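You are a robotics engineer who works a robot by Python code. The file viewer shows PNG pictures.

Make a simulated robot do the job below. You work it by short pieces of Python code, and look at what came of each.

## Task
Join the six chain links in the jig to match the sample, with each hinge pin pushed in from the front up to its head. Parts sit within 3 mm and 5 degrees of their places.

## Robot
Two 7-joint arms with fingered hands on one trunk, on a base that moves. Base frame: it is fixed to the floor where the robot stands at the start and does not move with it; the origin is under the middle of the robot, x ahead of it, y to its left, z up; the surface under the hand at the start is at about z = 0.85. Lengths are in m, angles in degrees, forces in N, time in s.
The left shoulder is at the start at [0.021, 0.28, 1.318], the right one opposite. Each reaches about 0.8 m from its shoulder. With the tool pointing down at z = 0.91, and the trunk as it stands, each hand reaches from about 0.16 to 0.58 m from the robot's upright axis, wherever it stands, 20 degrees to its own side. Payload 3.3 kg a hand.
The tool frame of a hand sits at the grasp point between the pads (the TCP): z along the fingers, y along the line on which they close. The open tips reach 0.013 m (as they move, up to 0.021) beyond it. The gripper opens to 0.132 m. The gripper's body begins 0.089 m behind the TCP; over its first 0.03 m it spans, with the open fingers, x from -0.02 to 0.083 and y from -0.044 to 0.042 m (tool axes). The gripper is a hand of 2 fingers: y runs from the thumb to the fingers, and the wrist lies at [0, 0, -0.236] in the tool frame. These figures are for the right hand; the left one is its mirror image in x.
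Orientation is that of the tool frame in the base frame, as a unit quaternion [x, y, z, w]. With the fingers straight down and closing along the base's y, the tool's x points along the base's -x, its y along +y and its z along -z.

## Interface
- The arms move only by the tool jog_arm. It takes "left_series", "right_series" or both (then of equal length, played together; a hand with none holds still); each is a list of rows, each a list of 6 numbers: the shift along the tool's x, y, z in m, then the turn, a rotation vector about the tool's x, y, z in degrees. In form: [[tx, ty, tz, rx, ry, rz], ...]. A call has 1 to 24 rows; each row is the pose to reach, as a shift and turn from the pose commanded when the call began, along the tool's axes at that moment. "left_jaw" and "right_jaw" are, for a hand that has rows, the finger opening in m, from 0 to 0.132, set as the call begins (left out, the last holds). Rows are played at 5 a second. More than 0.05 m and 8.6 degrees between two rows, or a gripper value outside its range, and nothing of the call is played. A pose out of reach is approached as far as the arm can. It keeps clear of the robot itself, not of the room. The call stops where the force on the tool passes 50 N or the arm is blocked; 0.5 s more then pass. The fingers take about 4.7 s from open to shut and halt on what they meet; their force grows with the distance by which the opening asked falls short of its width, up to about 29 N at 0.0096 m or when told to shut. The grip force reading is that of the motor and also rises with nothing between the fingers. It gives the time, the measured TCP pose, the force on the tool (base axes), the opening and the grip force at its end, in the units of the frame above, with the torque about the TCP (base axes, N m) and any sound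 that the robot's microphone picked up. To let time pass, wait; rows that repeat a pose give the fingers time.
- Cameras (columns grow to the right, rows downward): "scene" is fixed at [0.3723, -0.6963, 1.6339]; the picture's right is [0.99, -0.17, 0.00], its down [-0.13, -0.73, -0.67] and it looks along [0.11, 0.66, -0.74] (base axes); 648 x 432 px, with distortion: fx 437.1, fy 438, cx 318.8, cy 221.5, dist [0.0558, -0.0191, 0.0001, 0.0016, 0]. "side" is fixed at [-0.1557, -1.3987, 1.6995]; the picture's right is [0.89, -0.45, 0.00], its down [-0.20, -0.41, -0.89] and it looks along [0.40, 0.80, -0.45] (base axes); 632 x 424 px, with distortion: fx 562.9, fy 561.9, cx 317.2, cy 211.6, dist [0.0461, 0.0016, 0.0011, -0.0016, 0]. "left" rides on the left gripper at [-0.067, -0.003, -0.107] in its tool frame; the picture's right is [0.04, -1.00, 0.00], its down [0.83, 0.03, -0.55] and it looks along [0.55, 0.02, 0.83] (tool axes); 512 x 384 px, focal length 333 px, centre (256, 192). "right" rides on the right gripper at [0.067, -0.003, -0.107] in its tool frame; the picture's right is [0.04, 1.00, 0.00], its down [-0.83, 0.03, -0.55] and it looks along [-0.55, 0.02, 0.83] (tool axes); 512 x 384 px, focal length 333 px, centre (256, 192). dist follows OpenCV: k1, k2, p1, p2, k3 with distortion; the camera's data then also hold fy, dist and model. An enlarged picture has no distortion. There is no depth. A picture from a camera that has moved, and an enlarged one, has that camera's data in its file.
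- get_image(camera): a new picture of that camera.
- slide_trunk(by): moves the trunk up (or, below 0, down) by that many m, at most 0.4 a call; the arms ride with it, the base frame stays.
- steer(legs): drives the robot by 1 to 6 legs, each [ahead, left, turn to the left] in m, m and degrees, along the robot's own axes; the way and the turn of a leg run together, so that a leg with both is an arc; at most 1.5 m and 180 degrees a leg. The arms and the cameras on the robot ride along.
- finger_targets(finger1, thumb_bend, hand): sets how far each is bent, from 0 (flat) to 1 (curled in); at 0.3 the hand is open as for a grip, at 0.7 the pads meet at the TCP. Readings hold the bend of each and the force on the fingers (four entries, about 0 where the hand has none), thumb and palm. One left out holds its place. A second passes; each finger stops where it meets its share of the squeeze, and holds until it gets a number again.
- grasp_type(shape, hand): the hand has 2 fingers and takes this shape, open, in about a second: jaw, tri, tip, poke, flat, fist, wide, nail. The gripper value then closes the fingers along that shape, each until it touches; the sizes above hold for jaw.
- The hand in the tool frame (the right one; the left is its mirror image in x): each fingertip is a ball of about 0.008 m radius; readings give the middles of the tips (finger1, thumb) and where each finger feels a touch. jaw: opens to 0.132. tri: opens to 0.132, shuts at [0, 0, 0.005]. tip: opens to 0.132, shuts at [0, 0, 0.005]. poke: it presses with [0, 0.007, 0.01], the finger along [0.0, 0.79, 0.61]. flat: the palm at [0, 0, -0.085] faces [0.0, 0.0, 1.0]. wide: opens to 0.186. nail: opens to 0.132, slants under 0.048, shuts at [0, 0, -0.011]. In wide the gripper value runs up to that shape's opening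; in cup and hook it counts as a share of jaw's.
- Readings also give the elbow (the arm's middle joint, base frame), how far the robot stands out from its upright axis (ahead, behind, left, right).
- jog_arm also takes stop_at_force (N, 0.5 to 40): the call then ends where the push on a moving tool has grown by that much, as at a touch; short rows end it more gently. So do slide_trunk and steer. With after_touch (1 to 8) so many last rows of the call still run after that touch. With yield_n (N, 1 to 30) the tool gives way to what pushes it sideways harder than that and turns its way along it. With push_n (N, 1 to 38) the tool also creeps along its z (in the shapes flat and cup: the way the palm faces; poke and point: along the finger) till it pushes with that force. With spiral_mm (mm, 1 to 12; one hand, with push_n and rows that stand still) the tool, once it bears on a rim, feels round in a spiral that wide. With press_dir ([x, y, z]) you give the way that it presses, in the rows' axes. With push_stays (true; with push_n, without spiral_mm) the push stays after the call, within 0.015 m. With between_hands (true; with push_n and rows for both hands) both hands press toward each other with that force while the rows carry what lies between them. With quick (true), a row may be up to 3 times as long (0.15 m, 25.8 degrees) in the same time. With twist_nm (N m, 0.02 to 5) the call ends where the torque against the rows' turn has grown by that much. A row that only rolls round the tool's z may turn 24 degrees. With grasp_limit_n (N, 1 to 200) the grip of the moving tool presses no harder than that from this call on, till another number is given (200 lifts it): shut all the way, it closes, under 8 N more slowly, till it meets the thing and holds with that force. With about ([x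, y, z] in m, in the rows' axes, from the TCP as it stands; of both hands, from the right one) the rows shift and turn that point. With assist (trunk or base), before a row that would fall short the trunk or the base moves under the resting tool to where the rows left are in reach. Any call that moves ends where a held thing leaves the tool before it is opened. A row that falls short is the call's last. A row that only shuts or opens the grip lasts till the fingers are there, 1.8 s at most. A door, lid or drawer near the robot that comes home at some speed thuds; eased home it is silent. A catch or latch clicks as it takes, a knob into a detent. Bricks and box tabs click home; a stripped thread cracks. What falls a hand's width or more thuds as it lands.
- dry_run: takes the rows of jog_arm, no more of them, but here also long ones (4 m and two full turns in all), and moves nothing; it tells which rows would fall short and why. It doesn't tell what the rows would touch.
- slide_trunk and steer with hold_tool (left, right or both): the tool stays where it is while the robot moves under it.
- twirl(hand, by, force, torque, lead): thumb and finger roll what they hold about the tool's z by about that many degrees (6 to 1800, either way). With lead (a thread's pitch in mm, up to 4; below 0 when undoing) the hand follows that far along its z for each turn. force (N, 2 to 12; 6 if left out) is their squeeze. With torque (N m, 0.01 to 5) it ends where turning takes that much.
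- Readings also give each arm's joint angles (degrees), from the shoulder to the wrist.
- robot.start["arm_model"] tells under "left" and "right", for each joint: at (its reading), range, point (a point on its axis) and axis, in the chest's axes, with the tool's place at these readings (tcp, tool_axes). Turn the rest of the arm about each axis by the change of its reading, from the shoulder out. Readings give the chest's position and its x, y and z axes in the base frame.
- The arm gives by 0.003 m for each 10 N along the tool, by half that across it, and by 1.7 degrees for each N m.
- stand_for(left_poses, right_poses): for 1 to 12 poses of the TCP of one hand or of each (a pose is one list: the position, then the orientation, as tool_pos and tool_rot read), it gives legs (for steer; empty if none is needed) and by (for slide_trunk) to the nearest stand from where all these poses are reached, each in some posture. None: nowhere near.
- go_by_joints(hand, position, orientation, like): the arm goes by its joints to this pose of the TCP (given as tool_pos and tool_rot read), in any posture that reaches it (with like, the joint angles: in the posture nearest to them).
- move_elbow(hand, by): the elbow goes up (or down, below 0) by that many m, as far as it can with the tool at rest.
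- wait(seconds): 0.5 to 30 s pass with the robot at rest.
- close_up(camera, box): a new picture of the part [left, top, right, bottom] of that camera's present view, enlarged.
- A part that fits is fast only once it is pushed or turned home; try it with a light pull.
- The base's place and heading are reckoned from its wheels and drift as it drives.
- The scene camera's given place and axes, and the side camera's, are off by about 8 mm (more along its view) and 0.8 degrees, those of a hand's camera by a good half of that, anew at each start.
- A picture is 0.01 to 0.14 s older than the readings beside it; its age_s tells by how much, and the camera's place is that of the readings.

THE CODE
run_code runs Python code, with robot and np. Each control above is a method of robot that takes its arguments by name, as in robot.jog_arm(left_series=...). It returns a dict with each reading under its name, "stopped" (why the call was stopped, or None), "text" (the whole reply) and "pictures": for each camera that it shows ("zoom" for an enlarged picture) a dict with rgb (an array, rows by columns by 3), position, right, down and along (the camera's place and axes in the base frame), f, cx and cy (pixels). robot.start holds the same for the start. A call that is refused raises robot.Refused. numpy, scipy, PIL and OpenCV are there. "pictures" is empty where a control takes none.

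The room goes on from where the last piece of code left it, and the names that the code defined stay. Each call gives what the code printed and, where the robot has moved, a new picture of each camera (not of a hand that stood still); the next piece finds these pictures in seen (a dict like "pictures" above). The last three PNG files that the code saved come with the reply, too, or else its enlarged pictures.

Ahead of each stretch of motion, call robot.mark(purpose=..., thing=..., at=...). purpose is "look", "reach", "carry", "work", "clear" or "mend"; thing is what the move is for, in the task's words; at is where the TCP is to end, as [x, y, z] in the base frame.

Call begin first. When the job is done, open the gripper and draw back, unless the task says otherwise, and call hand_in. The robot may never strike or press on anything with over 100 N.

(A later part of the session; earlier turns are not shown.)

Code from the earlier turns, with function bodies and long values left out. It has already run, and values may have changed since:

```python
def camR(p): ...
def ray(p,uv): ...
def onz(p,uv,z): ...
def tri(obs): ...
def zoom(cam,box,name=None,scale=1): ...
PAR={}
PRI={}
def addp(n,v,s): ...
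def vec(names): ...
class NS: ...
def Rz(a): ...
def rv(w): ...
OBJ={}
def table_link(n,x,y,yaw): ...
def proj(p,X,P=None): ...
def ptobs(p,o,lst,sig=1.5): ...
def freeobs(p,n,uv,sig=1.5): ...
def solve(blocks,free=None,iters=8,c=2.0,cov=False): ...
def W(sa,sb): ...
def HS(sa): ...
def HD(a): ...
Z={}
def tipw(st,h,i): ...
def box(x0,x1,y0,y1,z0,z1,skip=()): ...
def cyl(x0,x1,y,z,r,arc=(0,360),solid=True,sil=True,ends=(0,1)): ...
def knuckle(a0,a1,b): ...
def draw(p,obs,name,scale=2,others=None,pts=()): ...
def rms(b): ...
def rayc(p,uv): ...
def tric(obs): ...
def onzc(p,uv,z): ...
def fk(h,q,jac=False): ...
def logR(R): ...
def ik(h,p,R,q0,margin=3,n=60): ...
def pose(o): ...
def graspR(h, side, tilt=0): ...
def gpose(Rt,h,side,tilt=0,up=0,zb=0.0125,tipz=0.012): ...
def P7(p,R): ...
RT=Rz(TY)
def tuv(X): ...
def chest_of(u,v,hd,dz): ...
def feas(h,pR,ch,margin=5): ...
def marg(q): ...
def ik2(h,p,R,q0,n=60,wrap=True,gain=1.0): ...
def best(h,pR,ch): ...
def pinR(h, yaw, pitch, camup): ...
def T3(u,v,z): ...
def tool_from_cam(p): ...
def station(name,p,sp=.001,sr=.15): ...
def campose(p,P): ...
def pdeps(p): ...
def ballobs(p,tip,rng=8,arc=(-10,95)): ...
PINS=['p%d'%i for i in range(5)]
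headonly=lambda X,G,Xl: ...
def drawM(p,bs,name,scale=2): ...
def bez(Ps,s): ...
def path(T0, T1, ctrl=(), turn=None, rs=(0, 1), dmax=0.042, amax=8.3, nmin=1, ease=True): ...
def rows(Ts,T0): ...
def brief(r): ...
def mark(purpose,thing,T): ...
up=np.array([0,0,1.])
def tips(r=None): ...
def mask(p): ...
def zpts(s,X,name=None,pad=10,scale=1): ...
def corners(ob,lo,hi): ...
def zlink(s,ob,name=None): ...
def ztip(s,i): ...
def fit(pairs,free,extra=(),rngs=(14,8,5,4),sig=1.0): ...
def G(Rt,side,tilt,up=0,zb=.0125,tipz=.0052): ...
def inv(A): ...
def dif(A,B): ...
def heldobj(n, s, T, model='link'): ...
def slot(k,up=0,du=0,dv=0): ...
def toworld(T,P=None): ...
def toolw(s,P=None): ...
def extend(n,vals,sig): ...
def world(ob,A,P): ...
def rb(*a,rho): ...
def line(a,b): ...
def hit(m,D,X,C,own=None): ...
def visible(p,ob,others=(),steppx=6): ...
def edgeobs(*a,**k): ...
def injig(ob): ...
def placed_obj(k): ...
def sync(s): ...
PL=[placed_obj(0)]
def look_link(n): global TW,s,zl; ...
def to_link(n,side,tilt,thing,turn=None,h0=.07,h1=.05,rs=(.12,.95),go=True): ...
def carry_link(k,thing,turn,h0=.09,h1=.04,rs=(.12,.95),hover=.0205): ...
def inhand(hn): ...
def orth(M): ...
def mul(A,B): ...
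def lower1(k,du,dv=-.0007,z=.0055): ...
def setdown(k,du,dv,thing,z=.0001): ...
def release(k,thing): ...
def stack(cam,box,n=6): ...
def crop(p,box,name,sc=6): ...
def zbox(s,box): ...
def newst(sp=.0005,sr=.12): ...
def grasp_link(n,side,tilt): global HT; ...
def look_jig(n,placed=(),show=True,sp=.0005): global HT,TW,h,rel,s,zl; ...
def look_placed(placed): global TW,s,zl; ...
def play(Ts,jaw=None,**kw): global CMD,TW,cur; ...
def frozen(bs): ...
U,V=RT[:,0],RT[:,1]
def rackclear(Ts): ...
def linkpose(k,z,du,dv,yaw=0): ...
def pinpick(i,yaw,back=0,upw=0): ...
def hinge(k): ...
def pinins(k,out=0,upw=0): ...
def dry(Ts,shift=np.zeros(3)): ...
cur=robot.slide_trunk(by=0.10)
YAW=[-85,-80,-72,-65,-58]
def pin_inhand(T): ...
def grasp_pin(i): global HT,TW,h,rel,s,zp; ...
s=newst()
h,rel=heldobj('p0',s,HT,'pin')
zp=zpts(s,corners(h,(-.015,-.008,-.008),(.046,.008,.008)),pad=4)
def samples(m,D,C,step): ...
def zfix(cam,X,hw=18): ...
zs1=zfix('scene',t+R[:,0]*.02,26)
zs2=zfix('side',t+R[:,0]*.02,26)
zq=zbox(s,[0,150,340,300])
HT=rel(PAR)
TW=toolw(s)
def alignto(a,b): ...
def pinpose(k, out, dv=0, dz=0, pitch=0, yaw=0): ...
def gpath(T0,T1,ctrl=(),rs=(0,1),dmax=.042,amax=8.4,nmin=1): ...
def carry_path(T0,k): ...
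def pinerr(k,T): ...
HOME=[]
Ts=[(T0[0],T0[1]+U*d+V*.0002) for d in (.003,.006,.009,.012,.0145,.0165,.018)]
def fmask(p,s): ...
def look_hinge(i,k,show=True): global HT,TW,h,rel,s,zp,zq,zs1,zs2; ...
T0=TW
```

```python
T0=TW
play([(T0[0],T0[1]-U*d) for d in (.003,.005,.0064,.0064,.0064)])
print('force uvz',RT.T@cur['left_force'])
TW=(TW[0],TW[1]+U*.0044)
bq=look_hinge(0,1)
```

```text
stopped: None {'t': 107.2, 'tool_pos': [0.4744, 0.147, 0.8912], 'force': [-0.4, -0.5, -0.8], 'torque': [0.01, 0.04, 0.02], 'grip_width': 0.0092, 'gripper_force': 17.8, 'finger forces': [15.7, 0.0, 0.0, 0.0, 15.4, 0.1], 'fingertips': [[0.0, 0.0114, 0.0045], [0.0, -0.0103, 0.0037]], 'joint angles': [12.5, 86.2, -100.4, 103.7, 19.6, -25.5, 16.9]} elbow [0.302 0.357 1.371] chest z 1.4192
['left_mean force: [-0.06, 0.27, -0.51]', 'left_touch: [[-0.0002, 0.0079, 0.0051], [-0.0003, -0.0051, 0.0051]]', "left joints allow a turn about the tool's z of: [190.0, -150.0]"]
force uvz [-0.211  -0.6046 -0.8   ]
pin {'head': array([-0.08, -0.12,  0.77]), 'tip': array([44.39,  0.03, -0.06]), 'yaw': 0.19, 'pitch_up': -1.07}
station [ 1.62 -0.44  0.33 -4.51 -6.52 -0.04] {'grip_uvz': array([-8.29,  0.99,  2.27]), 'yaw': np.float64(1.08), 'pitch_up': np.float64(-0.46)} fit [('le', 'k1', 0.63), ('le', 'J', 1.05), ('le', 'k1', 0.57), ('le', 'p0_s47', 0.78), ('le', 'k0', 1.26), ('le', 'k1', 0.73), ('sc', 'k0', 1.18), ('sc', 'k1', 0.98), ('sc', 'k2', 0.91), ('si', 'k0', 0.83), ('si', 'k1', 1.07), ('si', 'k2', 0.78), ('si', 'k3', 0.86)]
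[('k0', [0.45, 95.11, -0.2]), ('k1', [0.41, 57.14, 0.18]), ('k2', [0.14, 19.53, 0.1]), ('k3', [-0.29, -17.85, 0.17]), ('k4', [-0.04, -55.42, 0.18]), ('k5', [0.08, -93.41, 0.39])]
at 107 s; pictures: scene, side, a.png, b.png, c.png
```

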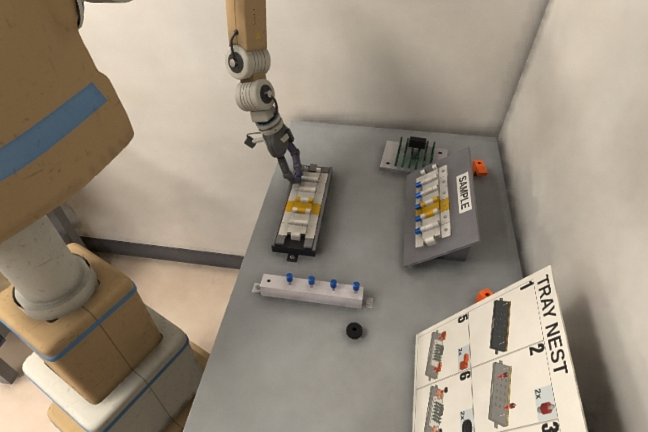

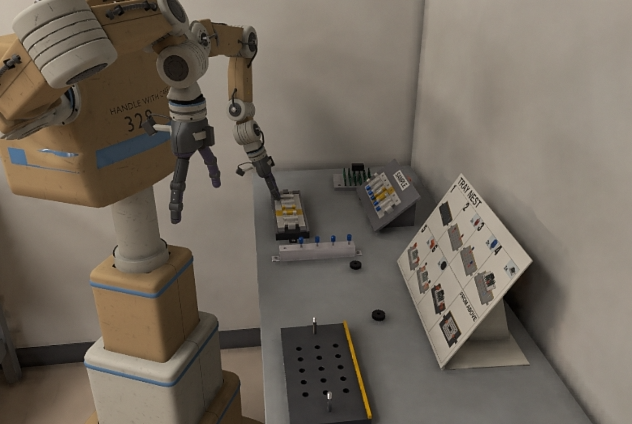

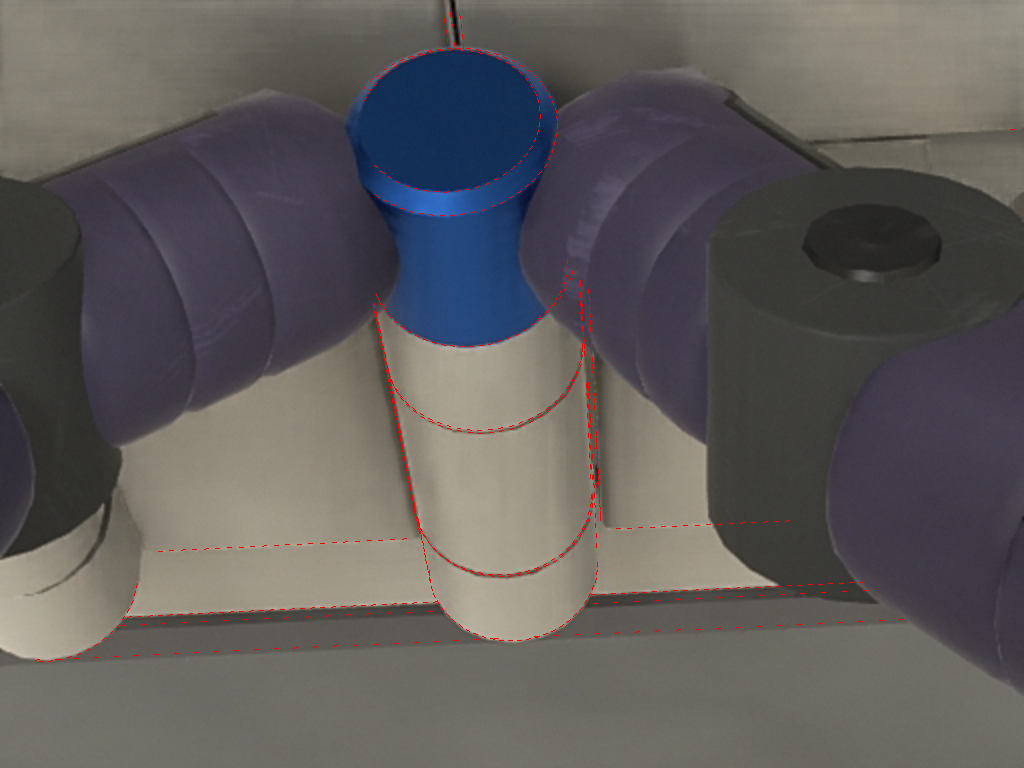

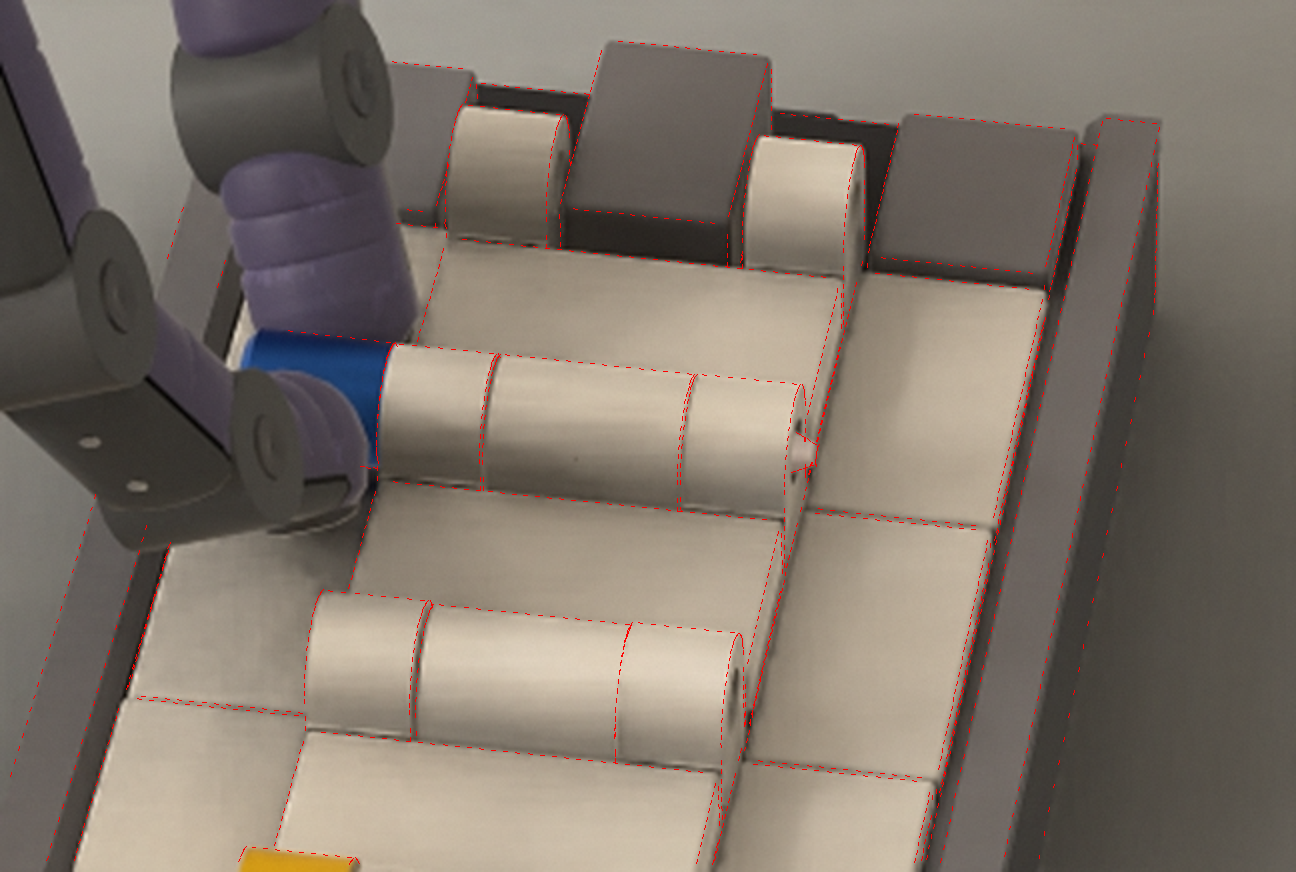

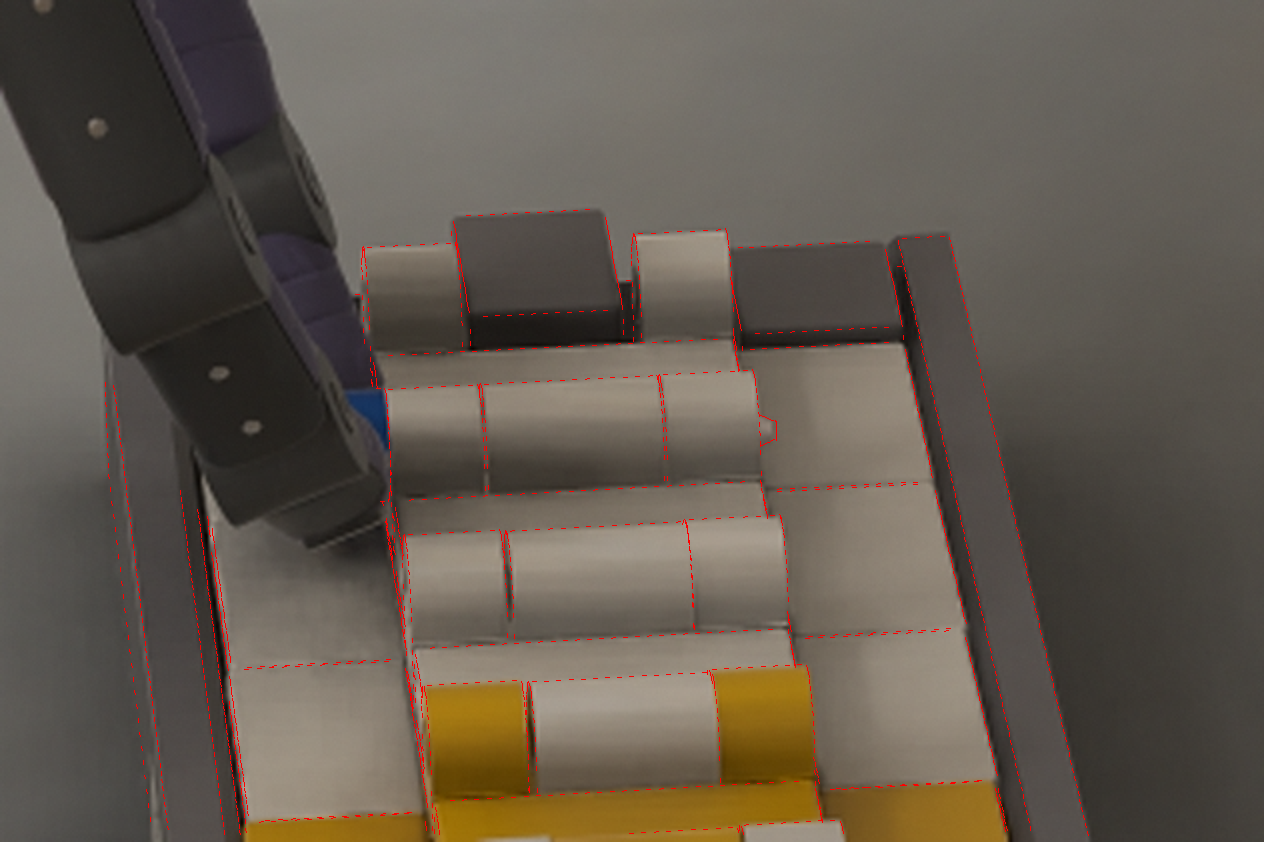

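```python
T0=TW
play([(T0[0],T0[1]-U*d) for d in (.0015,.003,.003,.003)],stop_at_force=3)
print('force uvz',RT.T@cur['left_force'])
TW=(TW[0],TW[1]+U*.001)
bq=look_hinge(0,1)
```

```text
stopped: None {'t': 108.2, 'tool_pos': [0.4709, 0.1482, 0.8906], 'force': [0.0, -0.4, 0.8], 'torque': [0.03, 0.01, 0.01], 'grip_width': 0.0093, 'gripper_force': 18.1, 'finger forces': [15.9, 0.0, 0.1, 0.1, 16.4, 0.1], 'fingertips': [[0.0, 0.0114, 0.0045], [0.0, -0.0103, 0.0037]], 'joint angles': [12.0, 86.0, -100.8, 103.9, 20.6, -25.8, 16.5]} elbow [0.302 0.357 1.371] chest z 1.4192
['left_mean force: [0.1, 0.3, 0.07]', 'left_touch: [[0.0004, 0.0073, 0.0048], [-0.001, -0.0046, 0.0061]]', "left joints allow a turn about the tool's z of: [190.0, -150.0]"]
force uvz [ 0.133  -0.3772  0.8   ]
pin {'head': array([-3.23, -0.38,  0.53]), 'tip': array([41.25, -0.18,  0.2 ]), 'yaw': 0.26, 'pitch_up': -0.43}
station [-1.63  0.21 -0.26  0.94 -0.96  0.81] {'grip_uvz': array([-8.47,  1.01,  2.26]), 'yaw': np.float64(1.1), 'pitch_up': np.float64(0.14)} fit [('le', 'k1', 0.61), ('le', 'J', 1.16), ('le', 'p0_s48', 0.95), ('le', 'k0', 0.79), ('le', 'k1', 0.73), ('sc', 'k0', 1.19), ('sc', 'k1', 0.94), ('sc', 'k2', 0.93), ('si', 'k0', 0.91), ('si', 'k1', 1.18), ('si', 'k2', 0.77), ('si', 'k3', 0.93)]
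[('k0', [0.4, 94.98, -0.09]), ('k1', [0.15, 57.09, 0.26]), ('k2', [0.12, 19.52, 0.14]), ('k3', [-0.3, -17.81, 0.21]), ('k4', [0.0, -55.41, 0.23]), ('k5', [0.12, -93.43, 0.38])]
at 108 s; pictures: scene, left, side, a.png, b.png, c.png
```

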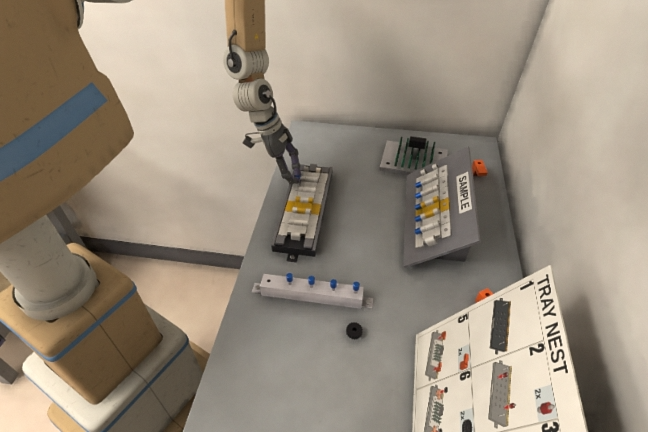

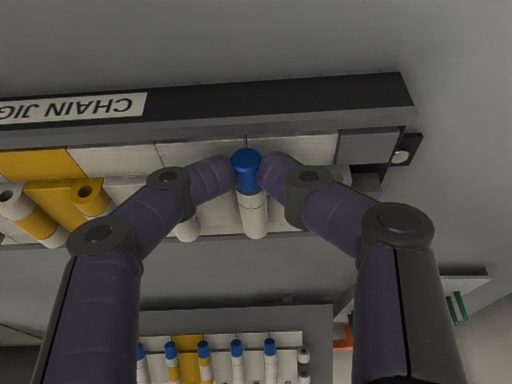

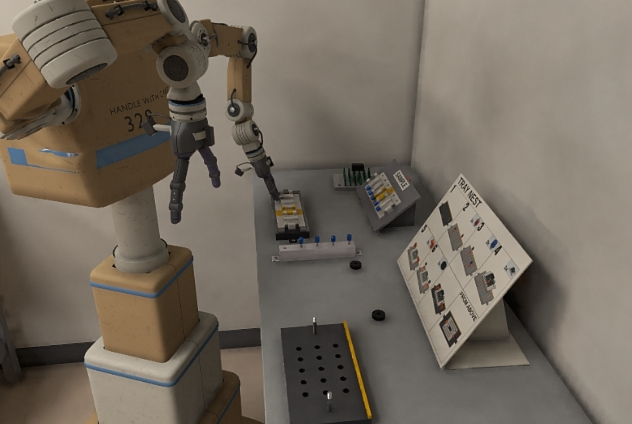

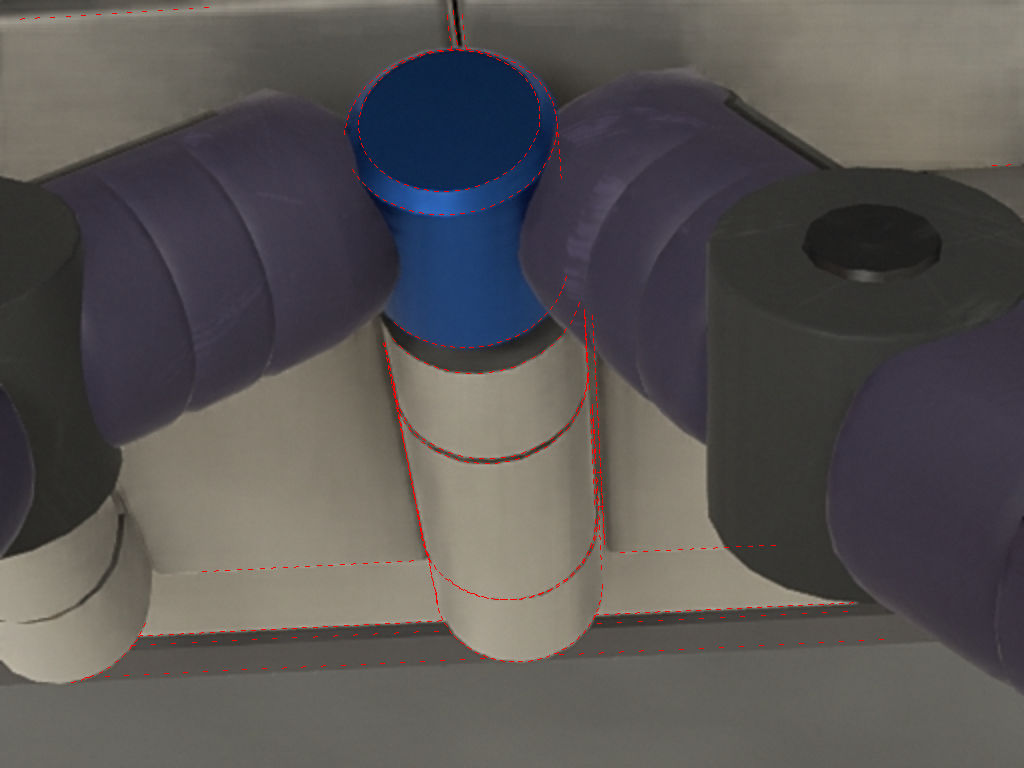

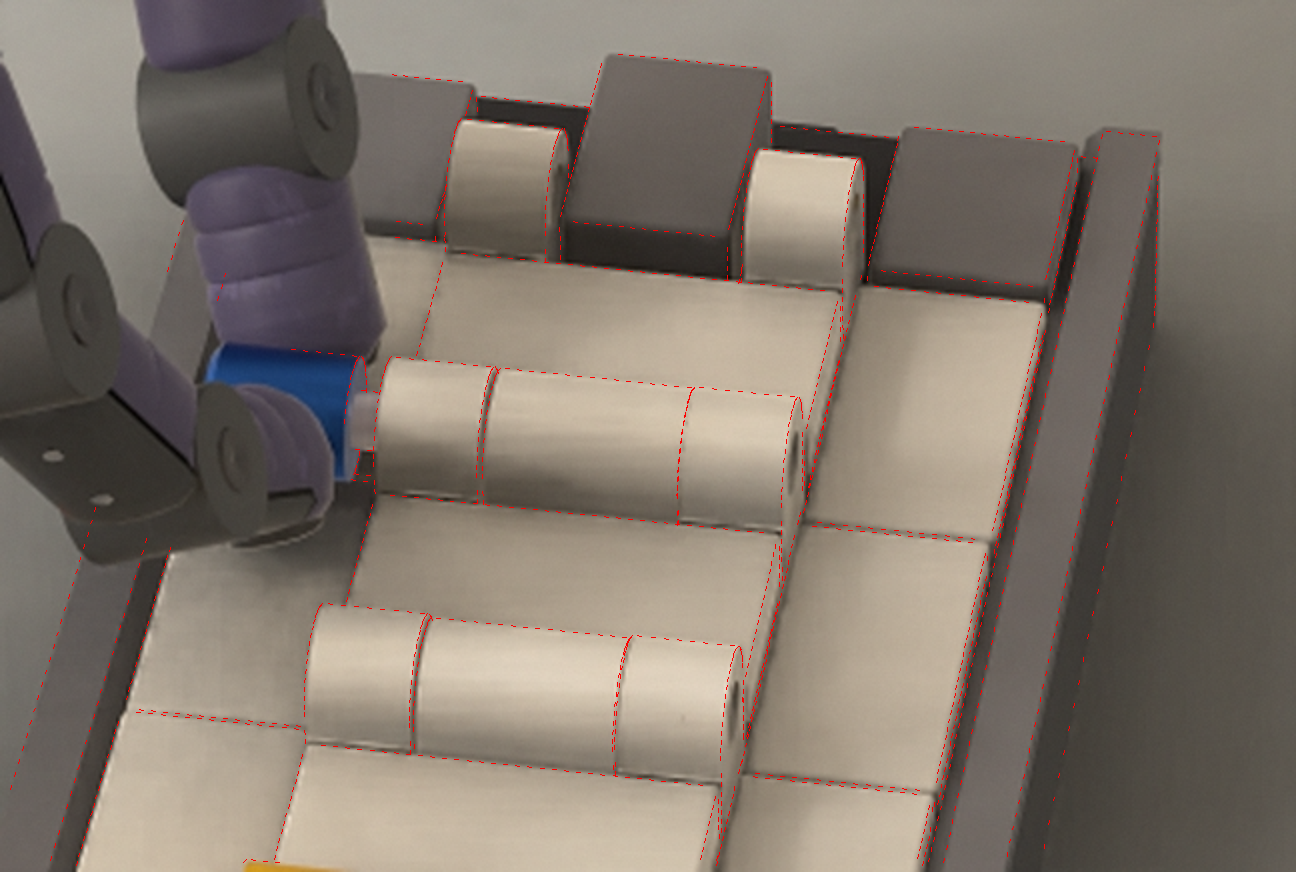

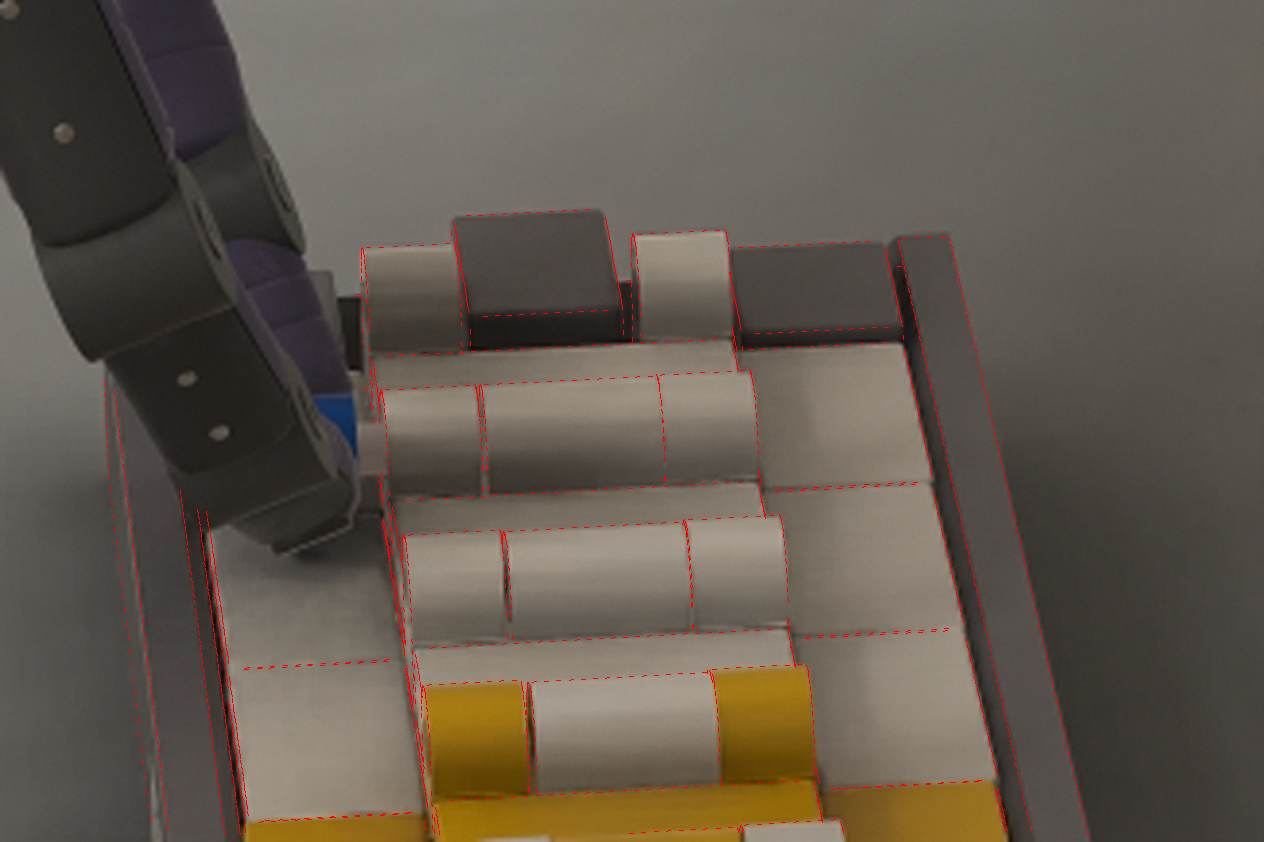

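```python
T0=TW
play([(T0[0],T0[1]+U*d+V*.0002) for d in (.002,.004,.0055)],stop_at_force=6)
print('force uvz',RT.T@cur['left_force'])
TW=(TW[0],TW[1]-U*.002)
bq=look_hinge(0,1)
def intool(sn,uv,x):
    R,t=toolw(sn);o_,d=rayc(Z[sn],uv);o_=R.T@(o_-t);d=R.T@d;return (o_+d*(x-o_[0])/d[0])*1000
for x in (-.0095,-.011):
    print(x,'shut',intool('s42',(168,174.5),x),intool('s42',(310,175),x),'24mm',intool('s40',(150,177.5),x),intool('s40',(334,174.5),x))
```

```text
stopped: None {'t': 109.1, 'tool_pos': [0.475, 0.1472, 0.8905], 'force': [-2.5, 1.0, -0.8], 'torque': [0.02, 0.03, 0.05], 'grip_width': 0.0093, 'gripper_force': 18.4, 'finger forces': [15.8, 0.1, 0.0, 0.0, 18.1, 0.0], 'fingertips': [[0.0, 0.0114, 0.0045], [0.0, -0.0103, 0.0037]], 'joint angles': [12.6, 86.2, -100.2, 103.7, 19.2, -25.5, 17.0]} elbow [0.301 0.358 1.373] chest z 1.4192
['left_touch: [[-0.0001, 0.0075, 0.0051], [-0.0003, -0.0063, 0.0065]]', "left joints allow a turn about the tool's z of: [190.0, -150.0]"]
force uvz [-2.6903  0.1117 -0.8   ]
pin {'head': array([-0.16, -0.11,  0.69]), 'tip': array([44.31,  0.01, -0.15]), 'yaw': 0.16, 'pitch_up': -1.08}
station [ 0.2   0.11  0.16 -0.78  0.1  -1.13] {'grip_uvz': array([-8.27,  1.  ,  2.27]), 'yaw': np.float64(1.06), 'pitch_up': np.float64(-0.52)} fit [('le', 'k1', 0.54), ('le', 'J', 0.99), ('le', 'k1', 0.49), ('le', 'p0_s49', 0.81), ('le', 'k0', 1.32), ('le', 'k1', 0.73), ('sc', 'k0', 1.36), ('sc', 'k1', 1.03), ('sc', 'k2', 0.9), ('si', 'k0', 0.78), ('si', 'k1', 1.04), ('si', 'k2', 0.81), ('si', 'k3', 0.93)]
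[('k0', [0.44, 95.07, -0.21]), ('k1', [0.47, 57.12, 0.09]), ('k2', [0.14, 19.49, 0.07]), ('k3', [-0.28, -17.87, 0.16]), ('k4', [0.02, -55.43, 0.23]), ('k5', [0.17, -93.49, 0.37])]
-0.0095 shut [ -9.5     28.6508 -10.7186] [ -9.5    -21.8299 -15.1307] 24mm [ -9.5     34.7949 -12.2886] [ -9.5    -30.0243 -15.4596]
-0.011 shut [-11.      27.7995 -13.2597] [-11.     -21.4352 -17.5629] 24mm [-11.      33.7919 -14.791 ] [-11.     -29.4274 -17.8837]
at 109 s; pictures: scene, left, side, a.png, b.png, c.png
```

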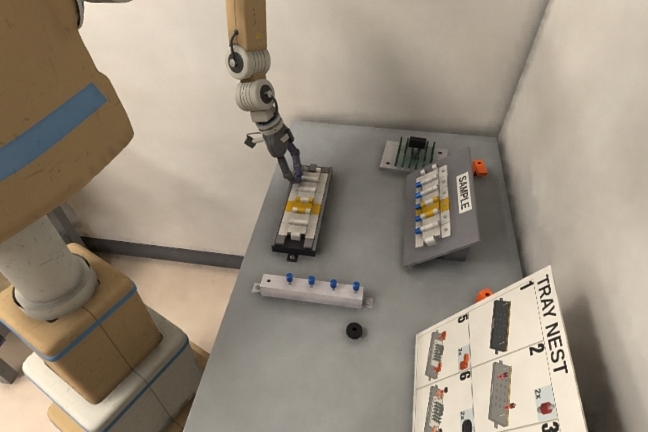

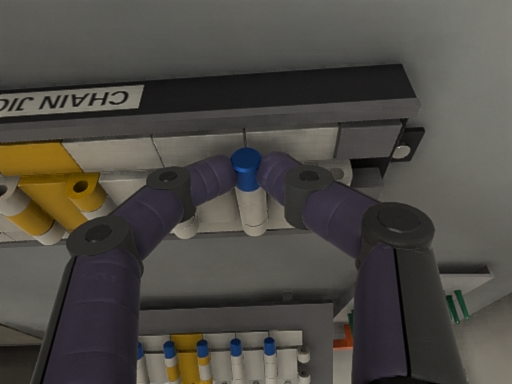

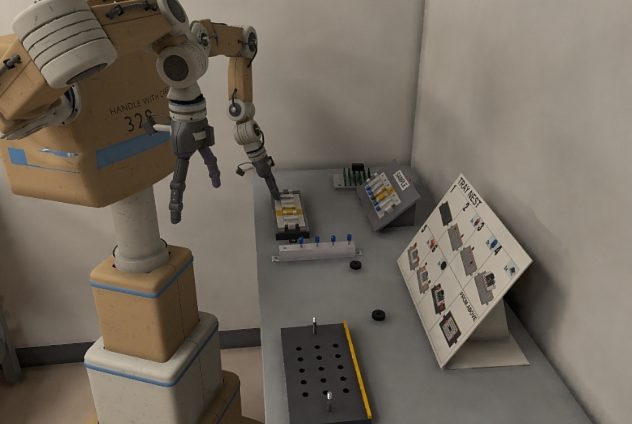

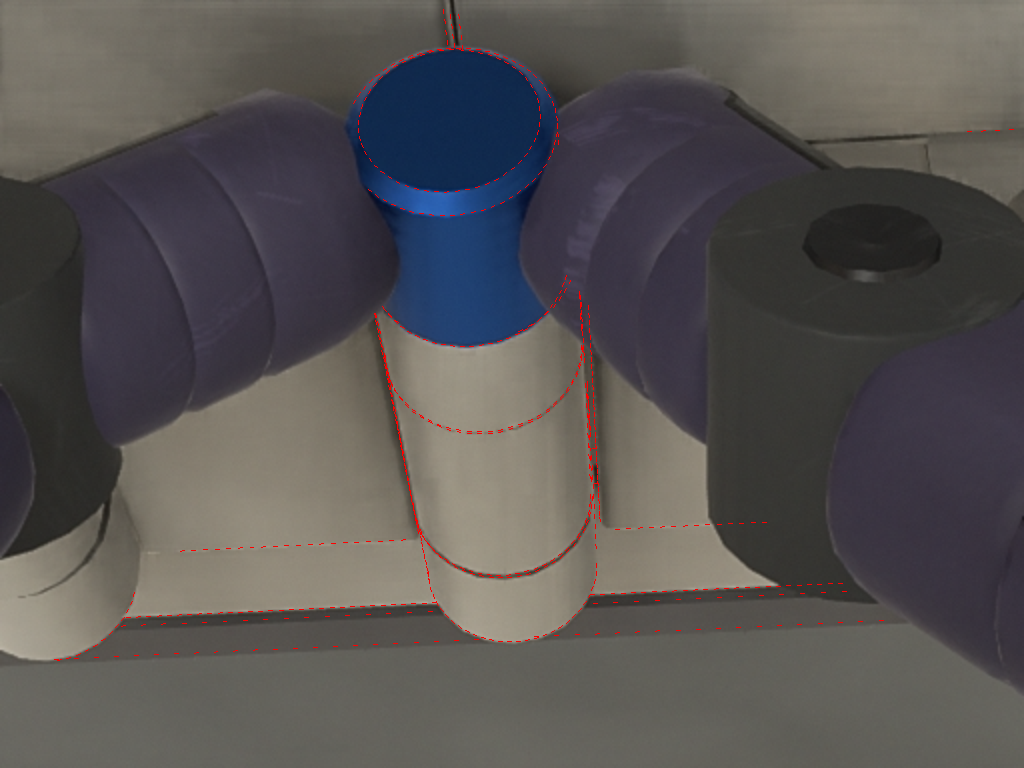

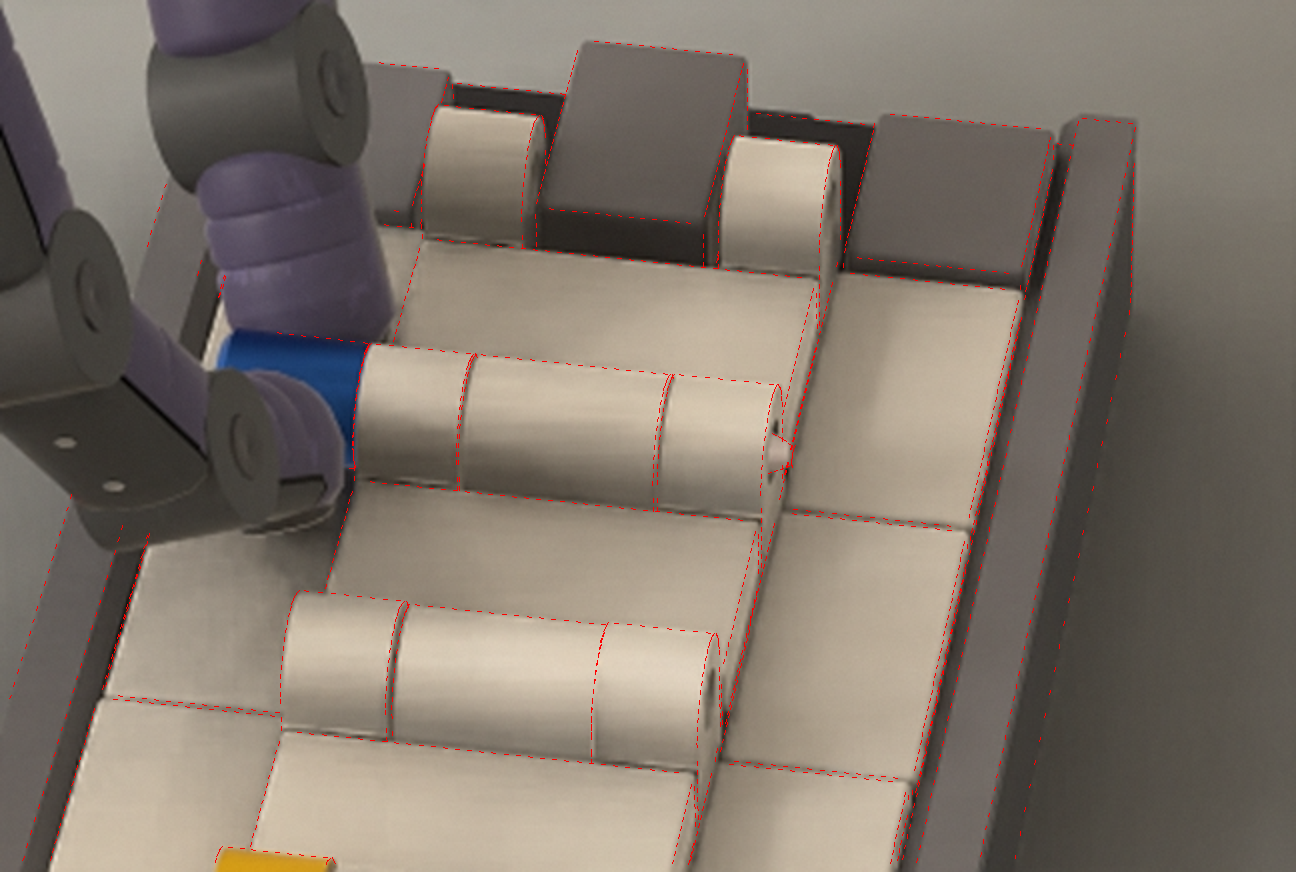

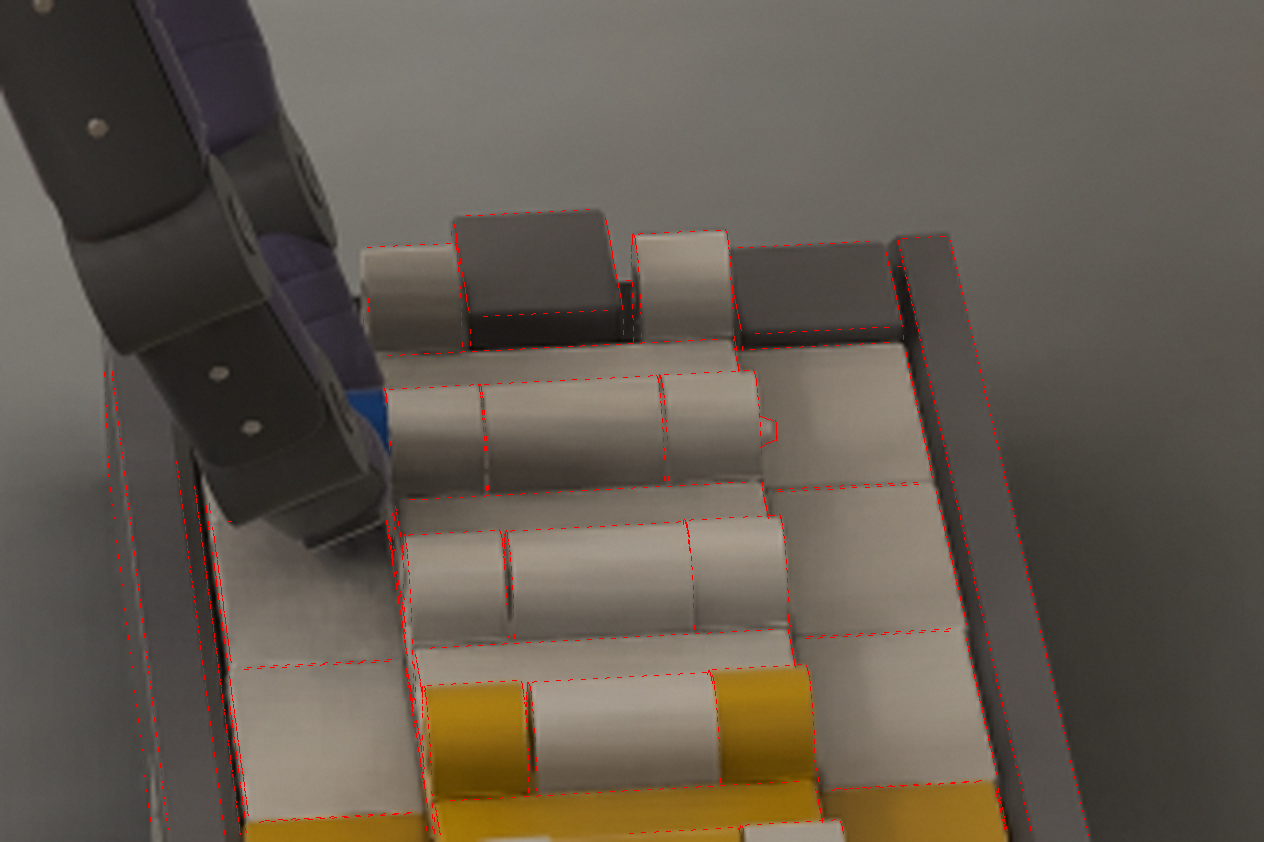

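```python
def home_obj(k):
    n='h%d'%k;addp(n,[0,0,0],[.002,.0003,.0003])
    OBJ[n]=('pin',lambda P,n=n,k=k:mul(OBJ['k%d'%k][1](P),(np.eye(3),np.array([-P['link'][12],.019,.0112])+P[n])),[n,'k%d'%k]);HOME.append(n);return n
def to_pin(i):
    global s,zp,zq,TW
    Ta=(TW[0],TW[1]-U*.005+up*.001);Tb=(TW[0],TW[1]-U*.008+up*.016);T1=pinpick(i,YAW[i],.013,.001);Tp=pinpick(i,YAW[i],.02,.004)
    Ts=[Ta,Tb]+gpath(Tb,Tp,ctrl=[Tb[1]+up*.07,Tp[1]-Tp[0][:,2]*.04+up*.05],rs=(.04,.95))+[T1]
    d=dry(Ts+[pinpick(i,YAW[i])]);print(len(Ts),d.split('\n')[0]);assert d.startswith('every row') and len(Ts)<=24
    mark('reach','hinge pin',pinpick(i,YAW[i]));play(Ts);assert not cur['stopped']
    n='p%d'%i;rest=('RK',)+tuple(PINS[i:]);s=newst(sp=.0015,sr=.2);zp=zpts(s,corners(n,(-.015,-.016,-.016),(.018,.016,.016)));zq=zbox(s,[0,60,512,300])
    prs=[(z,ob,rest) for z in (zp,zq) for ob in rest]
    fit([p for p in prs if p[0] is zq],[s],rngs=(12,8,5));fit(prs,[s],rngs=(10,5))
    PRI[n]=(PAR[n].copy(),np.array([.0002,.0002,.0001,.005,.005]))
    b,sd=fit(prs,[s,n],rngs=(4,3),sig=.7);TW=toolw(s)
    print('station',((PAR[s]-PRI[s][0])*1000).round(2),(sd[s]*1000).round(2),[(x['name'][1],len(x['M']),rms(x)) for x in b]);draw(zp,rest,'a.png')
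def check_home(name='b.png'):
    al=('J',)+tuple(PL)+tuple(HOME);R,t=pose('J');zs=[zfix(c,t+R@[-.005,v,.01],hw) for c,hw in (('scene',27),('side',24)) for v in (.07,0,-.07)]
    for z in zs: z['balls']=Z[s]['balls']
    for ob in PL: PRI[ob]=(PAR[ob].copy(),np.array([.0006,.0006,.005]))
    b,sd=fit([(z,ob,al) for z in zs for ob in PL+HOME],PL+HOME,rngs=(7,4,3))
    print([(ob,injig(ob)[[0,1,5]].tolist()) for ob in PL]);print('head gaps mm',[(n,round(-PAR[n][0]*1000,2)) for n in HOME]);draw(zs[0 if len(HOME)<3 else 1],al,name);return zs
mark('clear','hinge pin',TW);play([TW],jaw=.022);home_obj(1)
GA=.0097
to_pin(1)
zs=check_home()
```

```text
stopped: None {'t': 110.4, 'tool_pos': [0.4747, 0.1468, 0.8902], 'force': [-4.6, -0.3, 0.4], 'torque': [-0.02, 0.02, 0.07], 'grip_width': 0.0274, 'gripper_force': 0.0, 'finger forces': [0.2, 0.1, 0.1, 0.0, 4.1, 0.1], 'fingertips': [[0.0003, 0.0193, 0.0043], [0.0008, -0.0221, 0.0043]], 'joint angles': [12.7, 86.1, -100.2, 103.5, 19.0, -25.3, 17.2]} elbow [0.302 0.36  1.373] chest z 1.4184
['left_mean force: [-3.42, 0.52, 0.21]', 'left_touch: [-, [0.0036, -0.0237, 0.0146]]', "left joints allow a turn about the tool's z of: [190.0, -150.0]"]
20 every row is in reach
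stopped: None {'t': 115.0, 'tool_pos': [0.4142, -0.1529, 0.9116], 'force': [0.4, -0.6, 1.3], 'torque': [0.0, 0.0, 0.02], 'grip_width': 0.0234, 'gripper_force': 0.0, 'finger forces': [0.1, 0.1, 0.0, 0.0, 0.0, 0.0], 'fingertips': [[0.0003, 0.0193, 0.0043], [0.0001, -0.0194, 0.0053]], 'joint angles': [7.3, 55.8, -71.6, 70.7, 15.4, 41.5, 129.9]} elbow [0.295 0.291 1.236] chest z 1.418
["left joints allow a turn about the tool's z of: [350.0, -110.0]"]
station [-0.96  0.4   0.07  1.97 -3.01 -6.03] [0.11 0.19 0.2  2.24 2.03 1.64] [('RK', 33, 0.41), ('p1', 164, 0.4), ('p2', 16, 0.37), ('RK', 101, 0.29), ('p1', 55, 0.52), ('p2', 50, 0.59), ('p3', 45, 1.0)]
[('k0', [0.35, 95.25, -0.29]), ('k1', [0.36, 56.9, 0.04]), ('k2', [0.12, 19.42, -0.0]), ('k3', [-0.02, -18.22, 0.45]), ('k4', [0.04, -55.33, 0.04]), ('k5', [0.33, -93.2, 0.52])]
head gaps mm [('h1', np.float64(0.45))]
at 115 s; pictures: scene, left, side, a.png, b.png
```

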